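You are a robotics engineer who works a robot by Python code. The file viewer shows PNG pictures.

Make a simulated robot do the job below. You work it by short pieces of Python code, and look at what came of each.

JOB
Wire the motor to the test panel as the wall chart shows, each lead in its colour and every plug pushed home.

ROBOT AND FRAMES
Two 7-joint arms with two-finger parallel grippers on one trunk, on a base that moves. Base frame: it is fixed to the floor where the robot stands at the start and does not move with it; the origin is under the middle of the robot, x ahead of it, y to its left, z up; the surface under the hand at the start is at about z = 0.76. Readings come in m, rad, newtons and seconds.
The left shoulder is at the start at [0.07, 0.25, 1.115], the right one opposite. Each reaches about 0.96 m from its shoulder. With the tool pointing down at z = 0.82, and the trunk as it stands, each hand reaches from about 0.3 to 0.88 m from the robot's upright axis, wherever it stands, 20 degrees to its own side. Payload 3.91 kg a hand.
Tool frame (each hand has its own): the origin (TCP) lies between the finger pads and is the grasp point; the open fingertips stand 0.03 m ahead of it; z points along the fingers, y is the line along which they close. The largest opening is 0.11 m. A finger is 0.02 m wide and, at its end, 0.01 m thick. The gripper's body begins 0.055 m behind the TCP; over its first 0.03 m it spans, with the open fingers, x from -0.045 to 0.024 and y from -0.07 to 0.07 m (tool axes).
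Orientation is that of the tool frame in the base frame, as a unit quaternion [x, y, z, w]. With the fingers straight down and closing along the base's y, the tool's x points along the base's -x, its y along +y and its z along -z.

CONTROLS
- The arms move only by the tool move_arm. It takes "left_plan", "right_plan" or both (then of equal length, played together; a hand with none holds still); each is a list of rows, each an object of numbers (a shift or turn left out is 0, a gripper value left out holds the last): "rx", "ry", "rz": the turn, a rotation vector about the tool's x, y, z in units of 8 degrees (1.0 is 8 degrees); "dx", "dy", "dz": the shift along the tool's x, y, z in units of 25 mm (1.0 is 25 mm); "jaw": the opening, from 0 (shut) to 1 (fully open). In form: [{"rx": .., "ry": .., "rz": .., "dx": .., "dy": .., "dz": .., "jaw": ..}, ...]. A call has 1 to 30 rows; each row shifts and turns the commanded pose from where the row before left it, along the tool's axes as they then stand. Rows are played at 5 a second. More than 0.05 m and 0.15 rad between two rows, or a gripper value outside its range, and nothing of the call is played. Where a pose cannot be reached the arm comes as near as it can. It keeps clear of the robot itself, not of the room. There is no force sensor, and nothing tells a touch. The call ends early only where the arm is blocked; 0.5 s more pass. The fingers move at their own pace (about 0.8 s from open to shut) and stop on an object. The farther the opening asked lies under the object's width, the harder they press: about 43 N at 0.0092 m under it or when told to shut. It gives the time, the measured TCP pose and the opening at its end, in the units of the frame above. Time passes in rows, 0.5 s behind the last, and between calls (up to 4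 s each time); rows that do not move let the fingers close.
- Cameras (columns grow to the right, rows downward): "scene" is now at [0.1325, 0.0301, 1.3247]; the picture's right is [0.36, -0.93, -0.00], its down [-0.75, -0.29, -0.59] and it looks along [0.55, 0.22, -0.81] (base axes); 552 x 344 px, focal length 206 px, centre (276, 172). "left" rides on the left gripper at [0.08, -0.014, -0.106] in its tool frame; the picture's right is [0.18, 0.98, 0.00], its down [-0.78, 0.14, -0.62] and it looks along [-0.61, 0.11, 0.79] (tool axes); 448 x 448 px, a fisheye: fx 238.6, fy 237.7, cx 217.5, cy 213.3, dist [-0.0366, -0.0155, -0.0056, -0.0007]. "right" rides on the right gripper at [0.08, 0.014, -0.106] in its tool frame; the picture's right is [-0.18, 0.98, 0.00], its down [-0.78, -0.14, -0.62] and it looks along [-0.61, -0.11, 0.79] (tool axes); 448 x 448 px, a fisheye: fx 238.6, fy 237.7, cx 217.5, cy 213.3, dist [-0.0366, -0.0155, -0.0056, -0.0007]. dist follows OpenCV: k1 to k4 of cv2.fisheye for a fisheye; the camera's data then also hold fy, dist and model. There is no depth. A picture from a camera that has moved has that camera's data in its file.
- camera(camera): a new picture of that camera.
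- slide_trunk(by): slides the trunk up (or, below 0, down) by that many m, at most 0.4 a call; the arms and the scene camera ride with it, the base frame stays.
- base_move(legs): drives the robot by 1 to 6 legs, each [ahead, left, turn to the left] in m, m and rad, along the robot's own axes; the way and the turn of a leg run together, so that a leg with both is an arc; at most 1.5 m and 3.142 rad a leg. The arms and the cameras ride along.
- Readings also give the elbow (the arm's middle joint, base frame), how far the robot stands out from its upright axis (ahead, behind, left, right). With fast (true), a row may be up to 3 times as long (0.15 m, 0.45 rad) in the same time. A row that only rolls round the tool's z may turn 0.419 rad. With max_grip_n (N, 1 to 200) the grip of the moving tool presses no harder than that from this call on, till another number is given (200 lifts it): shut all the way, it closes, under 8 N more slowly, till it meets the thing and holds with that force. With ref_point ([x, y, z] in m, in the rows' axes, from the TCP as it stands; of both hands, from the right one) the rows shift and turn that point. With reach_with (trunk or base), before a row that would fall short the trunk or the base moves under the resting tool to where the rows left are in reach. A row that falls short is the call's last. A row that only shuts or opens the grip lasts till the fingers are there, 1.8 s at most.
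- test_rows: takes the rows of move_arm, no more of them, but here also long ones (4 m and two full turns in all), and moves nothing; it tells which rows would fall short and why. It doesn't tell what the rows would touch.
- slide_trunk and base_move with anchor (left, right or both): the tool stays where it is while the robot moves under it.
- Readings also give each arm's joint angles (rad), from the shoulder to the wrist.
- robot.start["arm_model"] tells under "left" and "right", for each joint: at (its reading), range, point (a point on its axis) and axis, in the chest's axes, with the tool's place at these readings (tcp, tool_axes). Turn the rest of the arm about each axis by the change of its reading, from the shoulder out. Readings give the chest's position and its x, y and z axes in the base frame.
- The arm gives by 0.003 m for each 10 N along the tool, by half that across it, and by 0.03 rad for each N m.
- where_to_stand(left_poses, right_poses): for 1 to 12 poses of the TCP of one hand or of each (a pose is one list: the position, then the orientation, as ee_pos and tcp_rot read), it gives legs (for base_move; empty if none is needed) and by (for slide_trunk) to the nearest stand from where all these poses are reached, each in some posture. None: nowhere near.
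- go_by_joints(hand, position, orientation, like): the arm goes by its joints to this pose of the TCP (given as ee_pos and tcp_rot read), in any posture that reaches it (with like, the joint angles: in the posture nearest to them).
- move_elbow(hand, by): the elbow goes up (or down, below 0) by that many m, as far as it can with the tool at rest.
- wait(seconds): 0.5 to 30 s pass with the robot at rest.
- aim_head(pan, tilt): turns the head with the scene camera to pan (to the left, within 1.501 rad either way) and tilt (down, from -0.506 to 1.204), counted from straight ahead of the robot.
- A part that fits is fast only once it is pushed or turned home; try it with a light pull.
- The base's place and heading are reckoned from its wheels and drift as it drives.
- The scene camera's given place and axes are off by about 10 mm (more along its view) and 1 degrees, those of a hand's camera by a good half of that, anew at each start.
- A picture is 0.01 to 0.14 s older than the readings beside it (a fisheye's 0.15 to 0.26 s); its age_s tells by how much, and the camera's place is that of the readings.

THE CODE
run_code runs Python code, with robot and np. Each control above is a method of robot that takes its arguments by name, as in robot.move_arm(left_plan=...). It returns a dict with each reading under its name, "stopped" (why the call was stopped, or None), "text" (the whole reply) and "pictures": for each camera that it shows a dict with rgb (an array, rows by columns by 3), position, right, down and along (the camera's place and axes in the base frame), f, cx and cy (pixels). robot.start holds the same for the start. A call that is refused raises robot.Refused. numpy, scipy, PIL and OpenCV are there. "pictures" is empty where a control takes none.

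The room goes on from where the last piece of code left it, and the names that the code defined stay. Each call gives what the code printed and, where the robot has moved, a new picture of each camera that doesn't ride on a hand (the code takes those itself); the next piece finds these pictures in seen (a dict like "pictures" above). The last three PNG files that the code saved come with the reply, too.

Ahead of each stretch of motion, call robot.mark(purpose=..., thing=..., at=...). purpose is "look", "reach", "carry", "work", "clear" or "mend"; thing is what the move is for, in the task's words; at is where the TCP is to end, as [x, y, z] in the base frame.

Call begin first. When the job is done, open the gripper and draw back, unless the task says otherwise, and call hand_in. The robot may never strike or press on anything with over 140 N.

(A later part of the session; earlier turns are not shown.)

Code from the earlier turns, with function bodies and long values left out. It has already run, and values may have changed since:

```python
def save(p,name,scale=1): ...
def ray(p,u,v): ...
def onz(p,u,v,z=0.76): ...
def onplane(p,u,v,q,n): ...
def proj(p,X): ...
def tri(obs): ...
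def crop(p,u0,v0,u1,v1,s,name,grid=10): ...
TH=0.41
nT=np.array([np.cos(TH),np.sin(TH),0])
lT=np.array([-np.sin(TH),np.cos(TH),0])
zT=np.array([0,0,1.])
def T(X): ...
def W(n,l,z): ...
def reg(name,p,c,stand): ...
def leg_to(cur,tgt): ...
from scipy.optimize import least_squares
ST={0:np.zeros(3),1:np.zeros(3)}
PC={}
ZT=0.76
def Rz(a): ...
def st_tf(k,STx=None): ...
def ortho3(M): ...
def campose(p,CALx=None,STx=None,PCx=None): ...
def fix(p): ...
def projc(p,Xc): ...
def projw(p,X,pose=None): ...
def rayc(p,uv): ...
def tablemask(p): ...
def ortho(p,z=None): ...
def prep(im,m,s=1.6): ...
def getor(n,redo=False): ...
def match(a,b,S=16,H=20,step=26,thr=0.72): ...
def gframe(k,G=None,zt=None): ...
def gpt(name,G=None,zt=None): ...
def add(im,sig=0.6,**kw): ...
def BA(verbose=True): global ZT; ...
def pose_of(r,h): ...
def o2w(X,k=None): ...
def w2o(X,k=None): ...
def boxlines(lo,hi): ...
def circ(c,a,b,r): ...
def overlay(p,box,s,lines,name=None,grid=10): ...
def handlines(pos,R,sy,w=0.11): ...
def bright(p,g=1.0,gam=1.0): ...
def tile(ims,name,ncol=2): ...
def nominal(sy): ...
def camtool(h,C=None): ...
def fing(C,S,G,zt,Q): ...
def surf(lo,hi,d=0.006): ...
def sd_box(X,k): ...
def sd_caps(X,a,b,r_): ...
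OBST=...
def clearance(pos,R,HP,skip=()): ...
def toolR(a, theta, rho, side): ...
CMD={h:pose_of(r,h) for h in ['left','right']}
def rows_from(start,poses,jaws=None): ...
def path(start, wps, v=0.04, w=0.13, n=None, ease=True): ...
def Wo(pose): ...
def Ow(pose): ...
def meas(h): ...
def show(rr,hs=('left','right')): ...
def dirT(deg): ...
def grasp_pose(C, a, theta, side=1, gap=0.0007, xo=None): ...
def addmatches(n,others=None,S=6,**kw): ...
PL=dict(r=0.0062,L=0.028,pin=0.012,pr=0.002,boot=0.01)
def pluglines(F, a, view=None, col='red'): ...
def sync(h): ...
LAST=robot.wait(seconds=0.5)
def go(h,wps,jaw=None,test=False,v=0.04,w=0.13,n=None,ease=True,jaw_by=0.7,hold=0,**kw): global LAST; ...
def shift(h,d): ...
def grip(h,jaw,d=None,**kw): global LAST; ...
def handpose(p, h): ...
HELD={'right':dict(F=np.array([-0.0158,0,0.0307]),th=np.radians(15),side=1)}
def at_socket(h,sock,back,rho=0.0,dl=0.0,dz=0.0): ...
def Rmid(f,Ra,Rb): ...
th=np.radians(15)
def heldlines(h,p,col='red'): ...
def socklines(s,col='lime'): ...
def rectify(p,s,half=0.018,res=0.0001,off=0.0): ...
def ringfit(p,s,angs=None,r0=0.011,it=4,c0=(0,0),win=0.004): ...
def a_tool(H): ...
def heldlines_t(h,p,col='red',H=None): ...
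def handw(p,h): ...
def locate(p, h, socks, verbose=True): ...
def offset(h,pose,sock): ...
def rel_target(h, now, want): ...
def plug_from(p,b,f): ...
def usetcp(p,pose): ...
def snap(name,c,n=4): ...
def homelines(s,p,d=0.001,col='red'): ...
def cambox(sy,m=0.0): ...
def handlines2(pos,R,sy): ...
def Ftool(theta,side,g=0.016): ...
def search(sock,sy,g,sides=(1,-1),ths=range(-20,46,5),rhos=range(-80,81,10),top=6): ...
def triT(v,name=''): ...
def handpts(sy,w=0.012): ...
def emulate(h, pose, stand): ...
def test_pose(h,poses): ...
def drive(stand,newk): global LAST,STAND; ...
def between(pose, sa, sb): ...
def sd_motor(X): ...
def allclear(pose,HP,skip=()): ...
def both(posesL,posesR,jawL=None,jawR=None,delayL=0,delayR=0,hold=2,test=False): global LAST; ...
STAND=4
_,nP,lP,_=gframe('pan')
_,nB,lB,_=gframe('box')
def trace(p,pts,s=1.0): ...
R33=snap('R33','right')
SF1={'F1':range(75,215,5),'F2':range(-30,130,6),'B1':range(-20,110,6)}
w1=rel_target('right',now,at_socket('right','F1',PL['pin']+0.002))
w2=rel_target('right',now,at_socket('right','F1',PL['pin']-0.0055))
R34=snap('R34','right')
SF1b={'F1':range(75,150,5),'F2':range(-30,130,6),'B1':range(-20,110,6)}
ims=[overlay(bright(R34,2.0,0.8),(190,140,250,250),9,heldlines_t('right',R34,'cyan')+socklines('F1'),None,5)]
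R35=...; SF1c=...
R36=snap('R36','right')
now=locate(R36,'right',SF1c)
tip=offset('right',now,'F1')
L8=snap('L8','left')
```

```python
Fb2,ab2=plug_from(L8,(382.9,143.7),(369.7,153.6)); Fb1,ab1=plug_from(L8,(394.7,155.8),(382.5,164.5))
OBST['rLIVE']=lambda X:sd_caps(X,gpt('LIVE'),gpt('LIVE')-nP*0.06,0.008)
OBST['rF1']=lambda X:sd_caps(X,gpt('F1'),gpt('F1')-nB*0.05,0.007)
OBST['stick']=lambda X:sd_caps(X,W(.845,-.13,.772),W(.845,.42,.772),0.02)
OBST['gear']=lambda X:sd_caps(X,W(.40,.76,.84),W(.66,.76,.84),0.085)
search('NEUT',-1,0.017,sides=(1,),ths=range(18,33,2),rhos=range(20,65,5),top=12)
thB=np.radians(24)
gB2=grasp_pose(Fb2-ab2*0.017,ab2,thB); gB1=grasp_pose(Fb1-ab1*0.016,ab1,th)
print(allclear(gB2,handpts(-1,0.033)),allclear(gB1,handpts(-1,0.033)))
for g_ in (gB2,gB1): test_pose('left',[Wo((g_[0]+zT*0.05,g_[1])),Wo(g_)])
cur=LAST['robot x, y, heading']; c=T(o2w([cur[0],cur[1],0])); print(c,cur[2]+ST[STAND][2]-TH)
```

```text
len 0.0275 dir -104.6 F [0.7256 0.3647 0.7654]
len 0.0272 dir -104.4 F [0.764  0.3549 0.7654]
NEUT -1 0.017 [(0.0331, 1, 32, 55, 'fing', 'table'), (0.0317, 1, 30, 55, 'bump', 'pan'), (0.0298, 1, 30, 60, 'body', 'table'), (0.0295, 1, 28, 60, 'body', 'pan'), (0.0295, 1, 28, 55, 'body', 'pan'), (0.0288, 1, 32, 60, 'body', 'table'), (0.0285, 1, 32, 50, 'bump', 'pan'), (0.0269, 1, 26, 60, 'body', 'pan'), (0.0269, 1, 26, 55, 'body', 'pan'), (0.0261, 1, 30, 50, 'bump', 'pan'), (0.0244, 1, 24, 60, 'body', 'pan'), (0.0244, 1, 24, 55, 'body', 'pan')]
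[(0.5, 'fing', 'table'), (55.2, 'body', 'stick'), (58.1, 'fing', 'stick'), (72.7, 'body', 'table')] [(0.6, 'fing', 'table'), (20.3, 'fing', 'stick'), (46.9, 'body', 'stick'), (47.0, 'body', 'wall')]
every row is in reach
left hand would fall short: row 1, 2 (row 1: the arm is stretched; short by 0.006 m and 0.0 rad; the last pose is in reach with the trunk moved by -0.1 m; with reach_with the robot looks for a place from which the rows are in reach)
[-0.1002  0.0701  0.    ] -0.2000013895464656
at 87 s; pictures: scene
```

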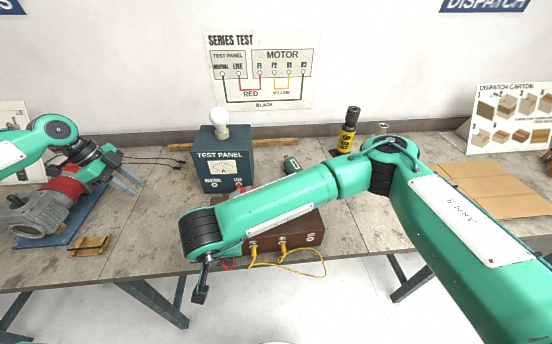

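```python
HELD['left']=dict(F=Ftool(thB,1,0.017),th=thB,side=1)
rhoN=np.radians(45)
pN=at_socket('left','NEUT',0.02,rhoN); pN0=at_socket('left','NEUT',-0.007,rhoN); print(allclear(pN,handpts(-1)),allclear(at_socket('left','NEUT',-0.001,rhoN),handpts(-1)))
Hs=HELD['left']; HELD['left']=dict(F=Ftool(th,1,0.016),th=th,side=1); pB=at_socket('left','B2',0.03); HELD['left']=Hs
restR=(W(0.42,-0.42,1.0),toolR(dirT(-10),np.radians(10),0,1))
def test2(lp):
    rl=rows_from(CMD['left'],[CMD['left']]+lp); rr_=rows_from(CMD['right'],[Wo(restR)]*(len(lp)+1))
    print(robot.test_rows(left_plan=rl,right_plan=rr_)['text'])
for st in [(-0.06,0.07,-0.2),(-0.09,0.07,-0.35),(-0.075,0.07,-0.3)]:
    print(st)
    E=lambda x: emulate('left',x,st)
    test2([E((gB1[0]+zT*0.05,gB1[1])),E(gB1),E((pN[0]+zT*0.06+lT*0.08,pN[1])),E(pN),E(pN0)])
    test2([E((W(0.30,0.25,0.98),pB[1])),E((pB[0]+zT*0.12,pB[1])),E(pB)])
```

```text
[(23.1, 'fing', 'pan'), (31.4, 'bump', 'pan'), (34.2, 'fing', 'table'), (36.3, 'fing', 'box')] [(2.1, 'fing', 'pan'), (13.8, 'bump', 'pan'), (24.4, 'body', 'pan'), (34.2, 'fing', 'table')]
(-0.06, 0.07, -0.2)
every row is in reach
left hand would fall short: row 2, 3, 4 (row 2: joint 4 at its end (1 is at the shoulder); short by 0.103 m and 0.541 rad; the last pose is in reach with the trunk moved by -0.1 m; with reach_with the robot looks for a place from which the rows are in reach)
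(-0.09, 0.07, -0.35)
every row is in reach
left hand would fall short: row 2, 3, 4 (row 2: joint 4 at its end (1 is at the shoulder); short by 0.09 m and 0.576 rad; the last pose is in reach with the trunk moved by 0.15 m; with reach_with the robot looks for a place from which the rows are in reach)
(-0.075, 0.07, -0.3)
every row is in reach
left hand would fall short: row 2, 3, 4 (row 2: joint 4 at its end (1 is at the shoulder); short by 0.098 m and 0.576 rad; the last pose is in reach with the trunk moved by 0.15 m; with reach_with the robot looks for a place from which the rows are in reach)
at 87 s; pictures: scene
```

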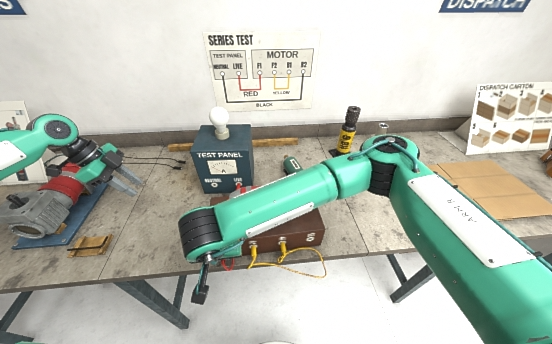

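```python
for st in [(-0.10,0.07,-0.2),(-0.09,0.07,-0.32),(-0.08,0.09,-0.28)]:
    print(st)
    E=lambda x: emulate('left',x,st)
    test2([E((gB1[0]+zT*0.05,gB1[1])),E(gB1)])
    test2([E((W(0.47,0.30,1.0),toolR(dirT(-50),th,0,1))),E((W(0.40,0.10,1.02),toolR(dirT(-15),th,0,1))),E((W(0.30,-0.07,0.97),pB[1])),E((pB[0]+zT*0.05,pB[1])),E(pB)])
```

```text
(-0.1, 0.07, -0.2)
left hand would fall short: row 2, 3 (row 2: the arm is stretched; short by 0.004 m and 0.0 rad; the last pose is in reach with the trunk moved by -0.1 m; with reach_with the robot looks for a place from which the rows are in reach)
every row is in reach
(-0.09, 0.07, -0.32)
every row is in reach
every row is in reach
(-0.08, 0.09, -0.28)
every row is in reach
every row is in reach
at 87 s; pictures: scene
```

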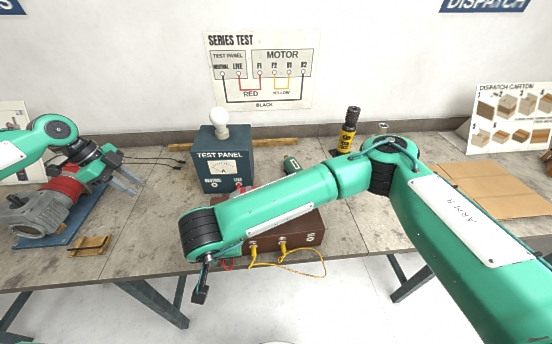

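```python
p0,R0_=Ow(CMD['right'])
restR=(W(0.42,-0.34,1.0),toolR(dirT(-10),np.radians(10),0,1))
wps=[(p0-R0_[:,2]*0.045,R0_),(W(0.275,0.10,0.95),R0_),(W(0.32,-0.12,0.995),Rmid(0.6,R0_,restR[1])),restR]
poses=go('right',wps,test=True); print(min(clearance(*Ow(x),handpts(1,0.03)) for x in poses[2:]))
robot.mark(purpose="clear",thing="red plug in F1",at=[float(x) for x in w2o(restR[0])])
grip('right',0.26)
go('right',wps)
robot.mark(purpose="reach",thing="black lead's first plug",at=[float(x) for x in w2o(gB2[0])])
drive((-0.09,0.07,-0.30),5)
```

```text
18 rows
every row is in reach
(0.04269793249969139, 'fing', 'box')
t 88.0 stopped None
  right T [0.2962 0.1613 0.8347] err mm [ 0.7 -0.2 -0.5] rot err [0.0037 0.0071 0.0001] w 0.0285 q [1.496, -0.131, -1.758, 1.881, -1.957, 1.485, -1.297] elb [ 0.319 -0.198  1.076]
t 92.1 stopped None
  right T [ 0.421  -0.3429  0.999 ] err mm [ 2.1 -2.2 -1. ] rot err [ 0.0037  0.0075 -0.0035] w 0.0285 q [1.613, 0.974, -1.449, 1.857, -1.628, 1.597, -2.288] elb [ 0.097 -0.558  1.135]
[0.010165060840127717, 0.00257755577763367, -0.09999861045353439]
None [-0.1094, 0.024, 0.117]
t 93.1 stopped None
  left T [0.539  0.3566 0.9222] err mm [0. 0. 0.] rot err [0. 0. 0.] w 0.0337 q [1.136, 1.436, -1.15, 1.777, 1.894, -1.354, -1.079] elb [0.227 0.644 1.096]
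  right T [ 0.3859 -0.391   0.9996] err mm [0. 0. 0.] rot err [0. 0. 0.] w 0.0285 q [1.613, 0.974, -1.449, 1.862, -1.634, 1.599, -2.283] elb [ 0.043 -0.572  1.133]
at 93 s; pictures: scene
```

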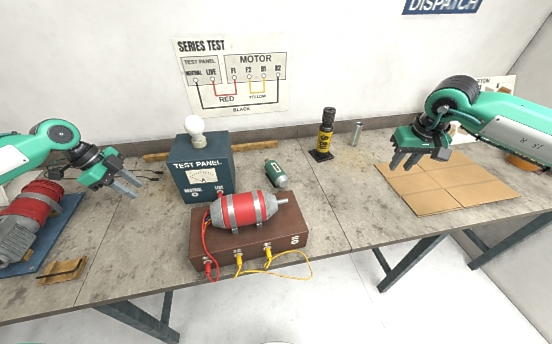

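```python
hov=(gB2[0]+zT*0.05-ab2*0.01,gB2[1])
wps=[(W(0.65,0.39,0.895),Rmid(0.7,Ow(CMD['left'])[1],gB2[1])),hov]
poses=go('left',wps,test=True); print(min(clearance(*Ow(x),handpts(-1,0.033)) for x in poses))
go('left',wps,v=0.035,hold=2)
L9=snap('L9','left'); S17=snap('S17','scene'); R37=snap('R37','right')
addmatches('S17',['S0','S2','L1','R1'],S=12); addmatches('L9',['S2','L4','L1'],S=12,H=16,step=14); addmatches('R37',['S0','S2','R1'],S=12)
BA()
overlay(bright(L9,1.5,0.8),(170,85,290,185),10,pluglines(Fb2,ab2,fix(L9)['position'],'cyan')+pluglines(Fb1,ab1,fix(L9)['position'],'cyan'),'c1.png',5);
crop(S17,160,150,330,295,7,'c2.png');
```

```text
8 rows
every row is in reach
(0.05049663167846219, 'fing', 'table')
t 95.4 stopped None
  left T [0.7354 0.3986 0.8399] err mm [ 0.8  0.5 -1.3] rot err [-0.0004  0.0029  0.0013] w 0.0337 q [1.239, 0.892, -1.164, 0.733, 1.742, -1.578, -1.728] elb [0.374 0.499 1.043]
S0 121; S2 154; L1 66; R1 56; 
S2 109; L4 115; L1 74; 
S0 49; S2 44; R1 43; 
scene [-0.0076 -0.0013 -0.0098  0.0001  0.0233  0.0153] sd [0.0004 0.0004 0.0004 0.0006 0.0006 0.0005]
left [ 0.0118  0.0036  0.0076  0.0057  0.0061 -0.0033] sd [0.0002 0.0002 0.0003 0.0006 0.0006 0.0006]
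right [-0.0012 -0.0011  0.0196 -0.0037 -0.0015 -0.0071] sd [0.0002 0.0002 0.0002 0.0007 0.0006 0.0005]
ST {0: array([0., 0., 0.]), 1: array([-0.0009,  0.0016, -0.0025]), 2: array([ 0.0019, -0.0052, -0.0047]), 3: array([-0.0015,  0.0043, -0.0127]), 4: array([-0.0002,  0.0022, -0.0136]), 5: array([-0.0001,  0.0018, -0.0142])} ZT 0.758791303803123 0.00025183611823723307
box [0.3223 0.0415 0.015  0.3166 0.1569 0.0874 0.0807 0.0495 0.0002] sd [0.0005 0.0004 0.0011 0.0006 0.0006 0.0005 0.0002 0.0004 0.0003]
pan [ 0.5663  0.1632 -0.0817  0.1759  0.1571  0.1992  0.0861  0.0495  0.0006] sd [0.0005 0.0005 0.0027 0.0008 0.0015 0.0007 0.0002 0.0003 0.0004]
obs rms 0.8102021350248579 match med 0.1290944911153179
[('S1', 'pan.TFR', array([-1.2,  1.6])), ('S1', 'pan.TFL', array([-0.3,  1.4])), ('R5', 'box.BFL', array([-0.6, -1.5])), ('L2', 'pan.TFR', array([1.7, 0.7]))]
at 95 s; pictures: scene, c1.png, c2.png
```

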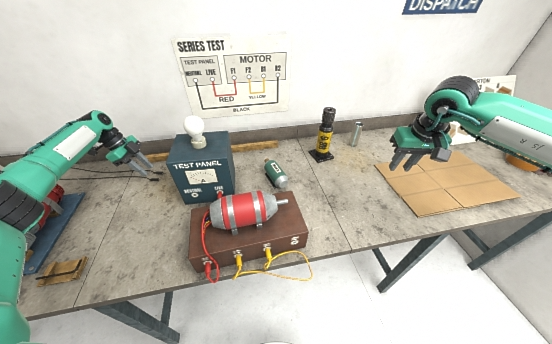

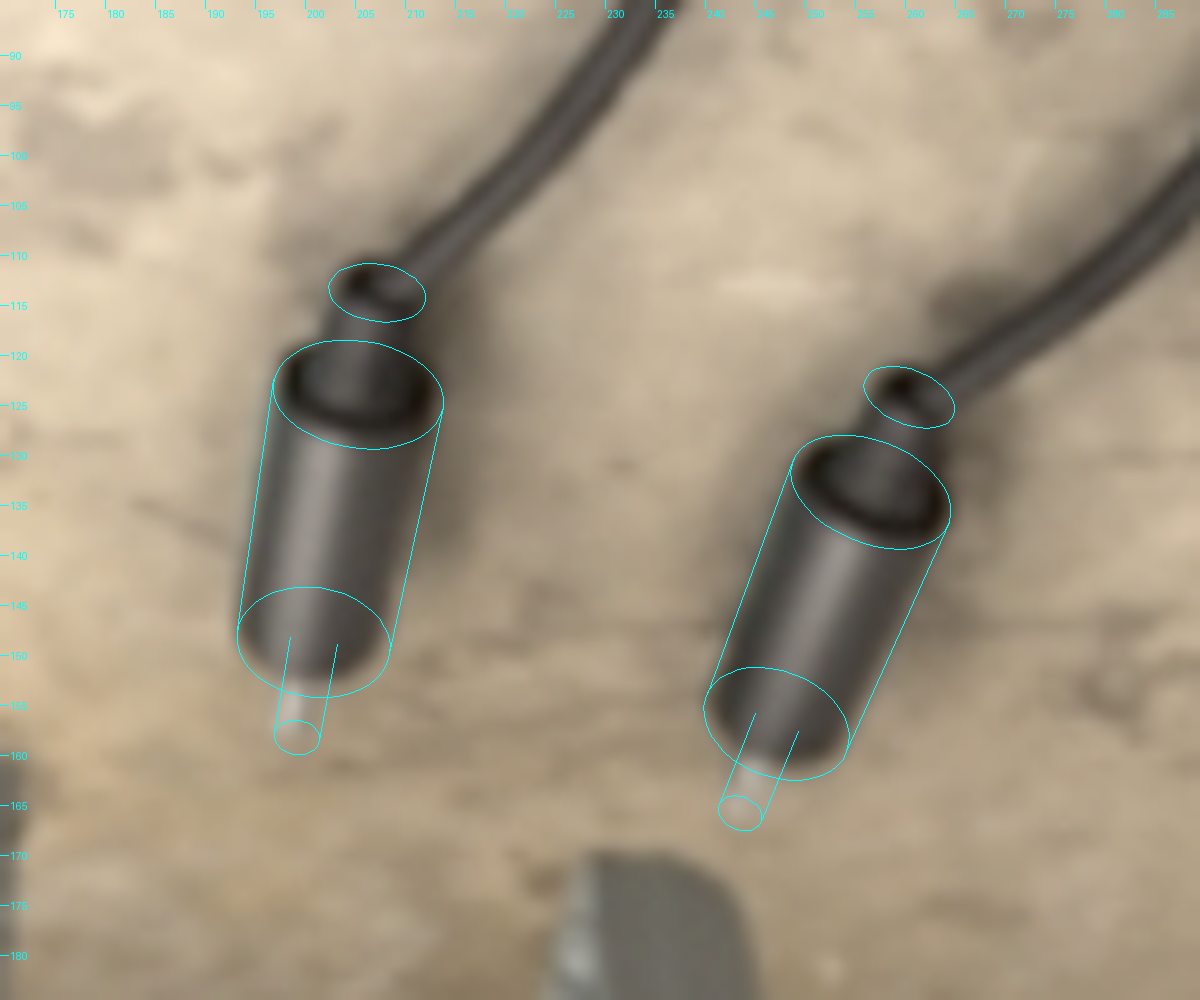

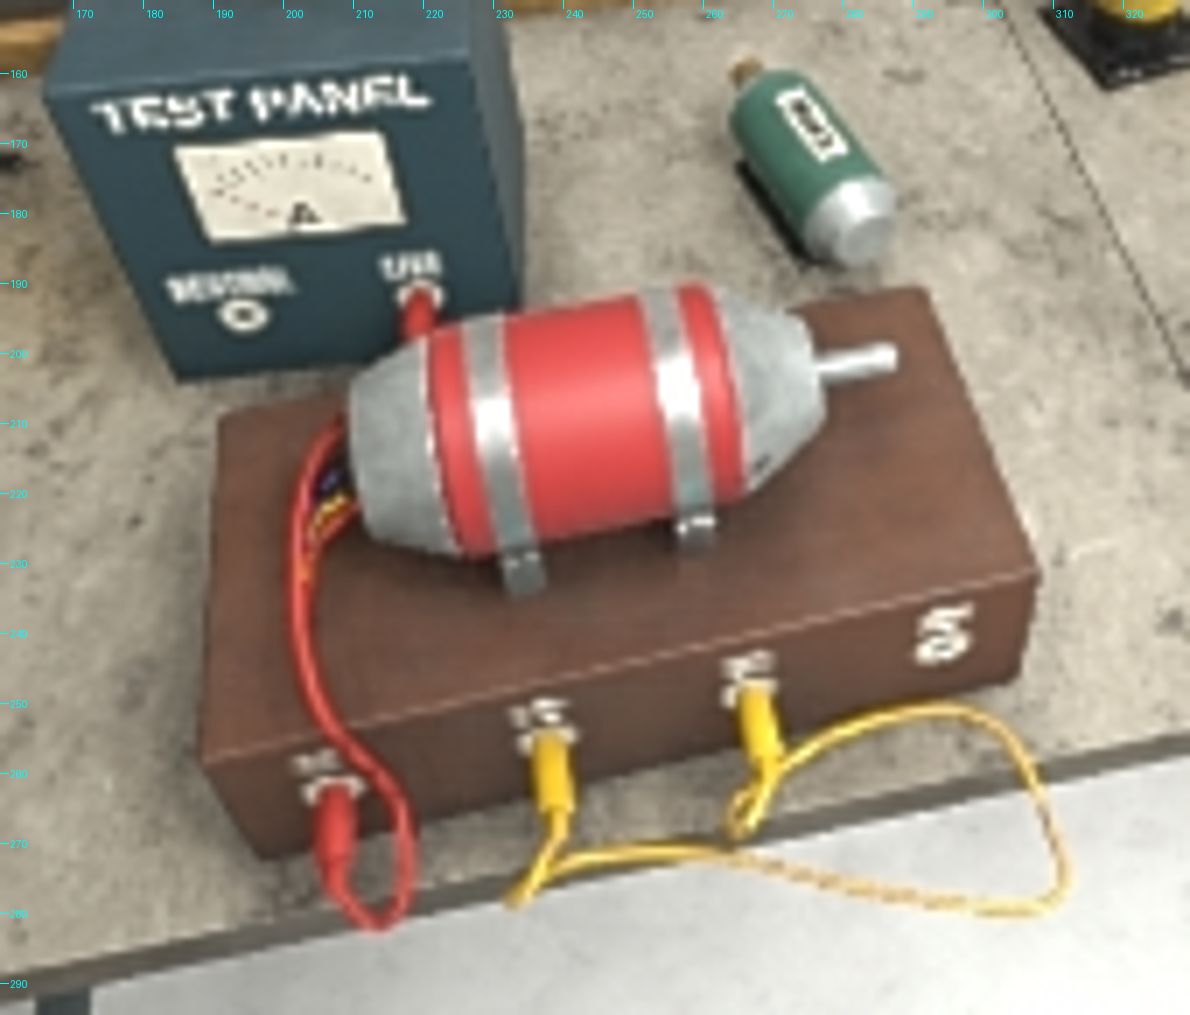

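```python
_,nP,lP,_=gframe('pan'); _,nB,lB,_=gframe('box')
Fb2,ab2=plug_from(L9,(205.3,123.0),(200.9,147.8)); Fb1,ab1=plug_from(L9,(256.6,133.0),(247.5,155.9))
gB2=grasp_pose(Fb2-ab2*0.017,ab2,thB,gap=0.0007)
now=handw(L9,'left')
go('left',[rel_target('left',now,(gB2[0]+zT*0.02,gB2[1])),rel_target('left',now,gB2)],v=0.02,hold=2)
L10=snap('L10','left')
HELD['left']=dict(F=Ftool(thB,1,0.017),th=thB,side=1); print(HELD['left'])
tile([overlay(bright(L10,1.5,0.8),(160,130,240,215),9,pluglines(Fb2,ab2,fix(L10)['position'],'cyan'),None,5),overlay(bright(L10,1.5,0.8),(160,130,240,215),9,heldlines_t('left',L10,'yellow'),None,5)],'c1.png')
pos,R=handw(L10,'left'); print('lowest corner over bench',(pos+R@[0.01,0,0.03])[2]-ZT,R.T@(Fb2-pos))
```

```text
len 0.0278 dir -104.5 F [0.7257 0.3652 0.7652]
len 0.0275 dir -104.1 F [0.7641 0.3554 0.7652]
t 96.9 stopped None
  left T [0.7317 0.3913 0.7921] err mm [-0.   1.3  0.1] rot err [-0.0051  0.004   0.0011] w 0.0337 q [1.169, 0.862, -1.143, 0.707, 1.733, -1.518, -1.756] elb [0.379 0.49  1.019]
{'F': array([-0.0122,  0.    ,  0.034 ]), 'th': np.float64(0.4188790204786391), 'side': 1}
lowest corner over bench 0.0017336592117932481 [-0.0134  0.0005  0.0354]
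at 97 s; pictures: scene, c1.png
```

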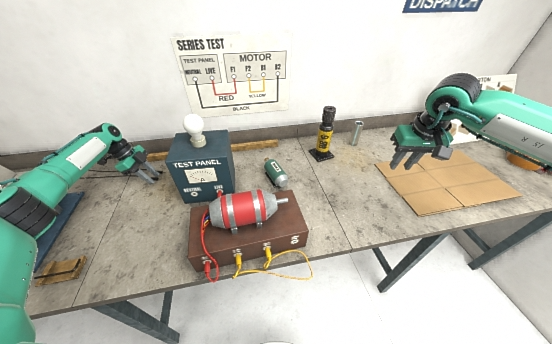

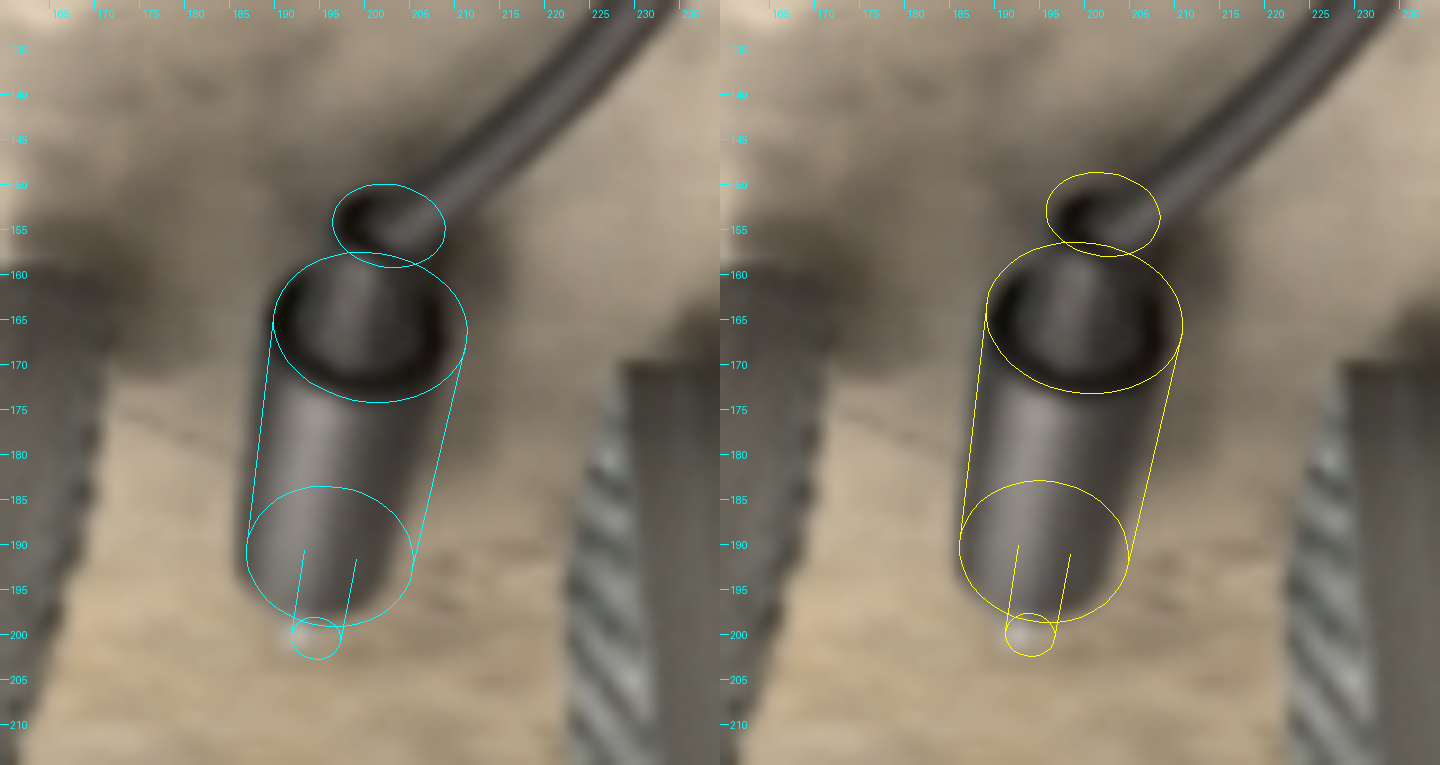

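```python
grip('left',0.0,d=[0,0,-0.0008])
pos,R=meas('left'); print(R.T@(Fb2-pos))
HELD['left']['F']=np.array([-0.0127,0.0,0.0345])
rhoN=np.radians(42); upN=zT*np.cos(rhoN)+lP*np.sin(rhoN)
pre=at_socket('left','NEUT',PL['pin']+0.009,rhoN)
p0,R0_=Ow(CMD['left'])
wps=[(p0+zT*0.03-nT*0.005,R0_),(W(0.61,0.385,0.87),Rmid(0.45,R0_,pre[1])),(W(0.525,0.31,0.865),Rmid(0.9,R0_,pre[1])),(pre[0]+upN*0.025-nP*0.005,pre[1]),pre]
poses=go('left',wps,test=True,v=0.03)
HPL=handpts(-1); HPL['plug']=np.array([HELD['left']['F']+a_tool(HELD['left'])*PL['pin']])
cl=[clearance(*Ow(x),HPL) for x in poses]; print([ (round(c[0],3),c[1],c[2]) for c in cl])
if min(c[0] for c in cl)>0.007:
    robot.mark(purpose="carry",thing="black lead's first plug to NEUTRAL",at=[float(x) for x in w2o(at_socket('left','NEUT',0,rhoN)[0])])
    go('left',wps,v=0.03,hold=2)
    L11=snap('L11','left'); save(L11,'left.png',2.5)
    overlay(bright(L11,1.6,0.8),(160,135,240,230),11,heldlines_t('left',L11,'yellow')+socklines('NEUT'),'c1.png',5)
```

```text
t 97.7 stopped None
  left T [0.732  0.3903 0.7913] err mm [0.7 0.5 0.1] rot err [0.0019 0.0063 0.0022] w 0.0112 q [1.169, 0.864, -1.145, 0.716, 1.726, -1.517, -1.749] elb [0.375 0.49  1.018]
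[-0.0133  0.0002  0.0343]
19 rows
every row is in reach
[(0.012, 'fing', 'table'), (0.032, 'fing', 'table'), (0.044, 'fing', 'table'), (0.055, 'fing', 'table'), (0.064, 'fing', 'table'), (0.07, 'fing', 'table'), (0.075, 'fing', 'table'), (0.077, 'fing', 'table'), (0.077, 'fing', 'table'), (0.076, 'fing', 'table'), (0.076, 'fing', 'table'), (0.07, 'fing', 'pan'), (0.06, 'plug', 'pan'), (0.048, 'plug', 'pan'), (0.036, 'plug', 'pan'), (0.02, 'plug', 'pan'), (0.015, 'plug', 'pan'), (0.011, 'plug', 'pan'), (0.009, 'plug', 'pan')]
t 102.4 stopped None
  left T [0.5244 0.2297 0.8284] err mm [-0.6  1.4  0.5] rot err [-0.0031  0.0056 -0.0004] w 0.0112 q [0.853, 1.388, -1.22, 2.039, 1.456, -0.496, 0.937] elb [0.23  0.639 1.058]
at 102 s; pictures: scene, left.png, c1.png
```

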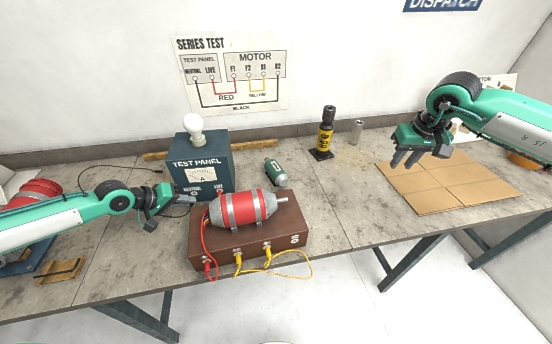

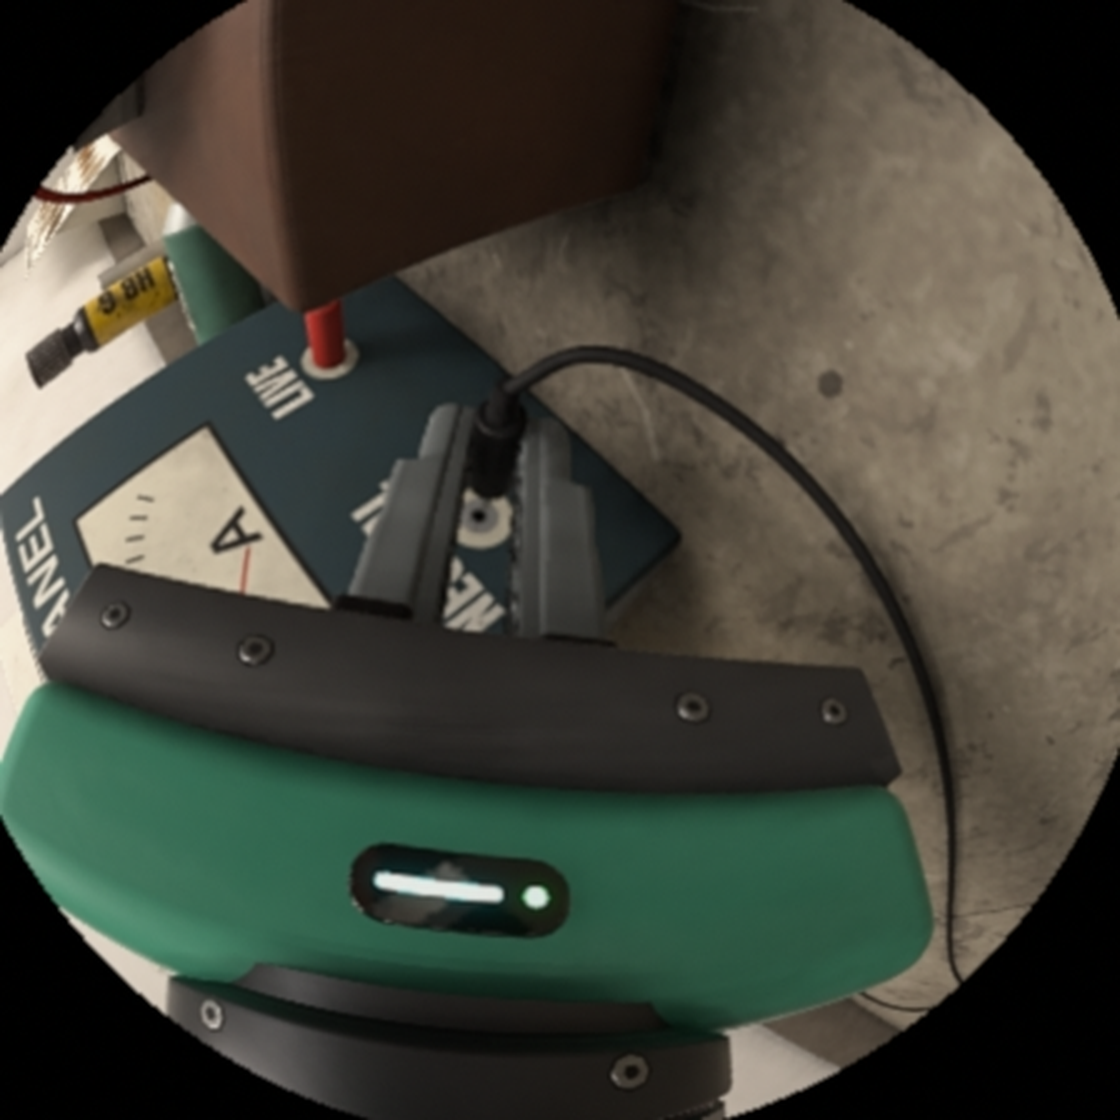

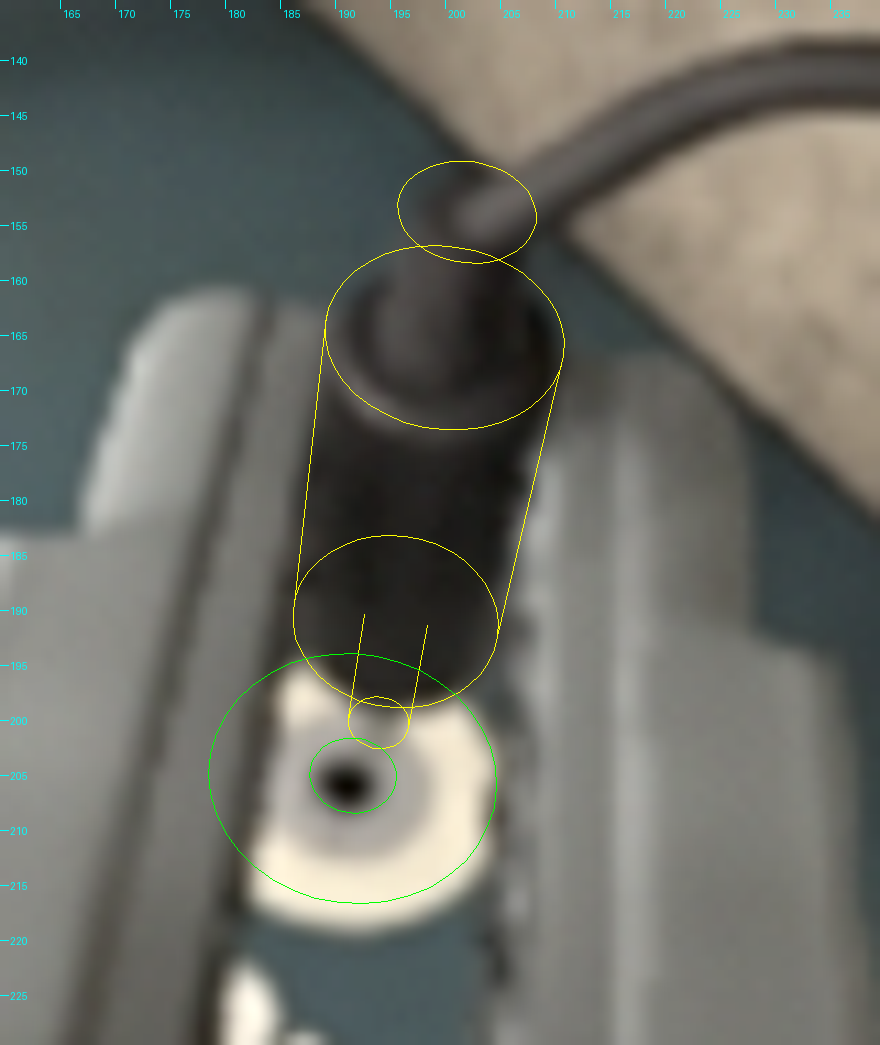

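```python
HELD['left']['F']=np.array([-0.0132,0.0002,0.0343])
def hole(p,s,R_=3.2):
    c=projw(p,gpt(s)); G=p['rgb'].astype(float).mean(2); yy,xx=np.mgrid[0:G.shape[0],0:G.shape[1]]
    m=np.hypot(xx-c[0],yy-c[1])<4.5; i=np.argmin(np.where(m,G,1e9)); c=np.array([xx.ravel()[i],yy.ravel()[i]],float)
    for _ in range(4):
        d=np.hypot(xx-c[0],yy-c[1]); lo=G[d<1.5].min(); hi=np.median(G[(d>R_)&(d<R_+1.5)]); w=np.clip(lo+0.7*(hi-lo)-G,0,None)*(d<R_)
        c=np.array([(w*xx).sum(),(w*yy).sum()])/w.sum()
    return c
def locate2(p,h,socks,pts):
    PC.pop(p['name'],None)
    for it in range(2):
        ob={s:(ringfit(p,s,angs=an,win=0.004 if it==0 else 0.0025)[0],0.12 if an is None else 0.2) for s,an in socks.items()}
        ob.update({s:(np.array(uv),0.15) for s,uv in pts.items()})
        def res(x):
            po=campose(p,PCx={p['name']:x})
            return np.concatenate([(projw(p,gpt(s),po)-f[0])/f[1] for s,f in ob.items()]+[x/[.0008,.0008,.0008,.002,.002,.002]])
        sol=least_squares(res,np.zeros(6),x_scale=1e-3); PC[p['name']]=sol.x
    print({s:f[0].round(2) for s,f in ob.items()},'corr',sol.x,'res',sol.fun[:-6].round(1)); return handw(p,h)
LV=range(-70,130,6)
now=locate2(L11,'left',{'LIVE':LV},{'NEUT':hole(L11,'NEUT')}); offset('left',now,'NEUT')
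go('left',[rel_target('left',now,at_socket('left','NEUT',PL['pin']+0.0035,rhoN))],n=2,ease=False,hold=2)
L12=snap('L12','left')
now=locate2(L12,'left',{'LIVE':LV,'NEUT':range(-10,70,5)},{}); offset('left',now,'NEUT'); print(hole(L12,'NEUT'))
tile([overlay(bright(L12,1.6,0.8),(170,145,225,225),11,heldlines_t('left',L12,'yellow')+socklines('NEUT'),None,5),overlay(bright(L12,1.6,0.8),(100,100,155,180),11,homelines('LIVE',L12,0,'cyan')+socklines('LIVE'),None,5)],'c1.png')
```

```text
{'LIVE': array([131.4, 142.5]), 'NEUT': array([191.04, 205.94])} corr [ 0.0003 -0.0006  0.0003  0.0006  0.0007  0.0007] res [ 0.4 -0.1 -0.2 -0.1]
tip rel. socket mm (in,left,up) [-8.79  1.6  -0.69] F gap 21.29 axis deg (left,up) [-0.04 -0.38]
t 103.3 stopped None
  left T [0.5301 0.2275 0.8271] err mm [ 0.1  1.5 -1.3] rot err [-0.0038  0.0024 -0.0044] w 0.0112 q [0.855, 1.377, -1.216, 2.025, 1.456, -0.494, 0.93] elb [0.232 0.635 1.056]
{'LIVE': array([131.36, 138.84]), 'NEUT': array([192.21, 202.86])} corr [ 0.0007  0.0003 -0.0005  0.0002  0.0005  0.0007] res [-0.  -0.6  0.2  0.5]
tip rel. socket mm (in,left,up) [-3.09  0.78 -0.81] F gap 15.59 axis deg (left,up) [-0.12  0.14]
[191.9354 203.5848]
at 103 s; pictures: scene, c1.png
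```

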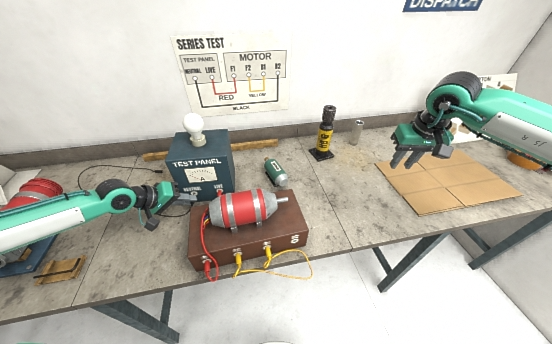

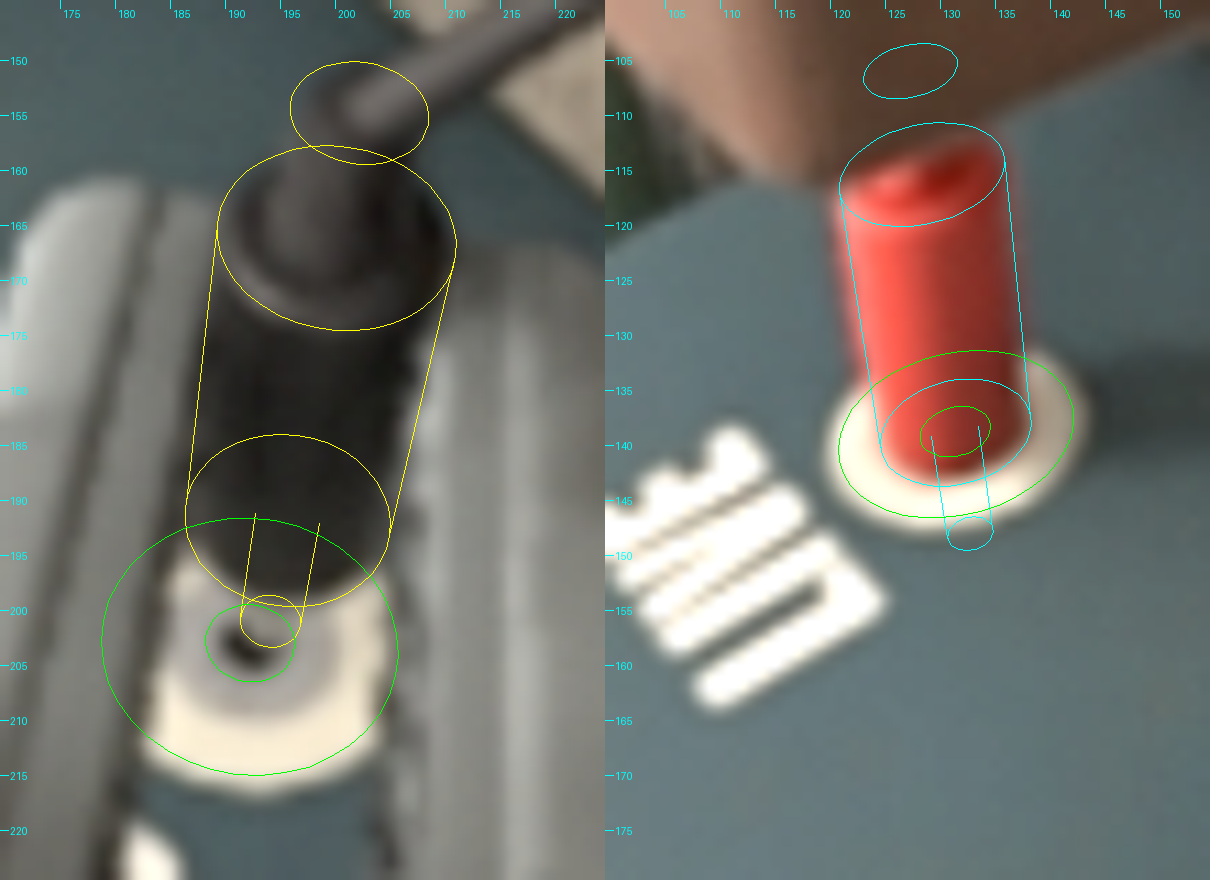

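```python
robot.mark(purpose="work",thing="push black plug home in NEUTRAL",at=[float(x) for x in w2o(at_socket('left','NEUT',0,rhoN)[0])])
w1=rel_target('left',now,at_socket('left','NEUT',PL['pin']+0.0022,rhoN,dl=-0.0001,dz=0.0001)); w2=rel_target('left',now,at_socket('left','NEUT',PL['pin']-0.0055,rhoN,dl=-0.0001,dz=0.0001))
go('left',[w1,w2],v=0.0025,ease=False,hold=2)
L13=snap('L13','left')
now=locate2(L13,'left',{'LIVE':LV,'NEUT':range(5,70,5)},{}); tip=offset('left',now,'NEUT')
ims=[overlay(bright(L13,1.6,0.8),(170,145,225,225),11,heldlines_t('left',L13,'yellow')+socklines('NEUT'),None,5)]
if tip@nP>0.0025:
    go('left',[shift('left',nP*0.0148)],v=0.004,ease=False,hold=2)
    L14=snap('L14','left')
    now=locate2(L14,'left',{'LIVE':LV,'NEUT':range(5,70,5)},{}); tip=offset('left',now,'NEUT')
    ims.append(overlay(bright(L14,1.6,0.8),(170,145,225,225),11,heldlines_t('left',L14,'yellow')+socklines('NEUT'),None,5))
tile(ims,'c1.png')
```

```text
t 104.6 stopped None
  left T [0.5374 0.2264 0.8282] err mm [-1.2  1.7 -1.2] rot err [-0.0056  0.008  -0.0076] w 0.0112 q [0.864, 1.361, -1.21, 2.004, 1.48, -0.515, 0.909] elb [0.234 0.633 1.053]
{'LIVE': array([131.52, 134.4 ]), 'NEUT': array([194.04, 199.18])} corr [ 0.0009 -0.0006 -0.0006  0.0012  0.0006  0.0005] res [-0.2 -0.5  0.3  0.2]
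tip rel. socket mm (in,left,up) [ 3.31 -0.24 -0.58] F gap 9.19 axis deg (left,up) [-0.26 -0.31]
t 105.9 stopped None
  left T [0.5478 0.2256 0.8288] err mm [-5.3  0.2 -0.6] rot err [-0.0085  0.0163 -0.0135] w 0.0112 q [0.873, 1.339, -1.201, 1.963, 1.532, -0.541, 0.857] elb [0.243 0.628 1.048]
{'LIVE': array([130.64, 126.81]), 'NEUT': array([195.39, 191.49])} corr [ 0.001  -0.0005 -0.0008  0.0013  0.0006  0.0009] res [-0.1 -0.7  0.3  0.4]
tip rel. socket mm (in,left,up) [12.98 -0.21 -0.5 ] F gap -0.48 axis deg (left,up) [-0.65 -0.81]
at 106 s; pictures: scene, c1.png
```

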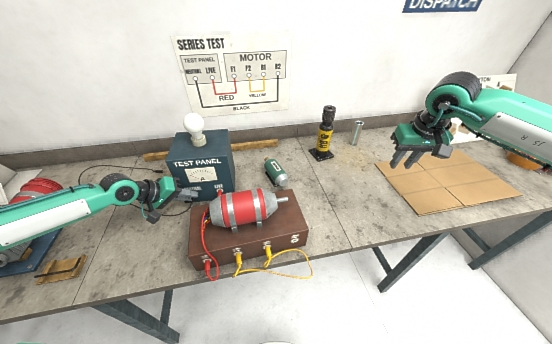

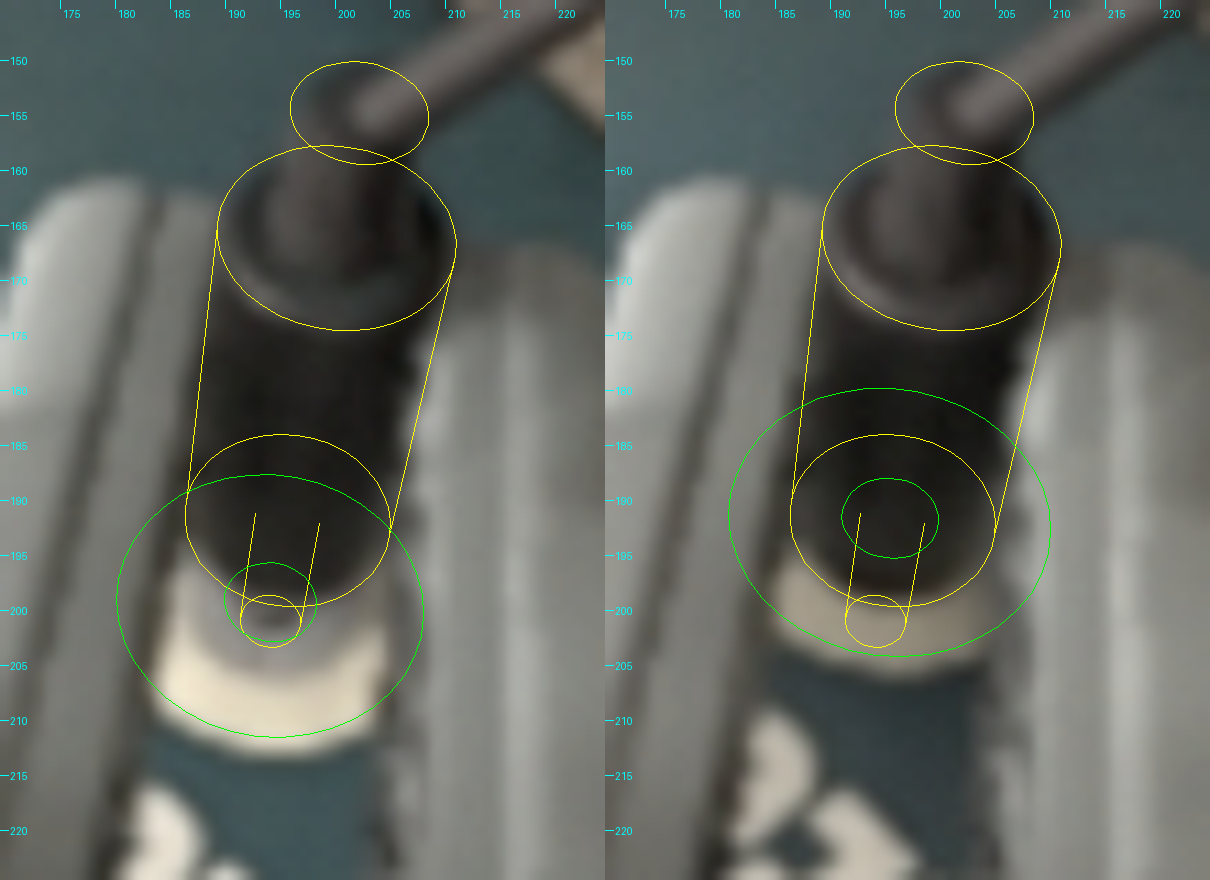

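```python
go('left',[shift('left',-nP*0.008)],n=2,ease=False,hold=2)
L15=snap('L15','left')
now=locate2(L15,'left',{'LIVE':LV,'NEUT':range(5,70,5)},{}); tip=offset('left',now,'NEUT')
S18=snap('S18','scene')
overlay(bright(S18,1.2),(40,140,200,240),8,pluglines(Fb1,ab1,None,'cyan'),'c1.png');
tile([overlay(bright(p,1.6,0.8),(170,145,225,225),11,heldlines_t('left',p,'yellow')+socklines('NEUT'),None,5) for p in (L14,L15)],'c2.png')
```

```text
t 106.8 stopped None
  left T [0.5475 0.2253 0.8286] err mm [ 2.   2.5 -0.8] rot err [-0.0008  0.0089 -0.0019] w 0.0112 q [0.867, 1.347, -1.201, 1.983, 1.484, -0.527, 0.904] elb [0.24  0.631 1.048]
{'LIVE': array([130.41, 126.25]), 'NEUT': array([195.26, 191.49])} corr [ 0.0013 -0.0006 -0.0013  0.0017  0.0003  0.0005] res [-0.6 -0.9  0.7  0.5]
tip rel. socket mm (in,left,up) [12.67  0.09 -0.26] F gap -0.17 axis deg (left,up) [ 0.02 -0.29]
at 107 s; pictures: scene, c1.png, c2.png
```

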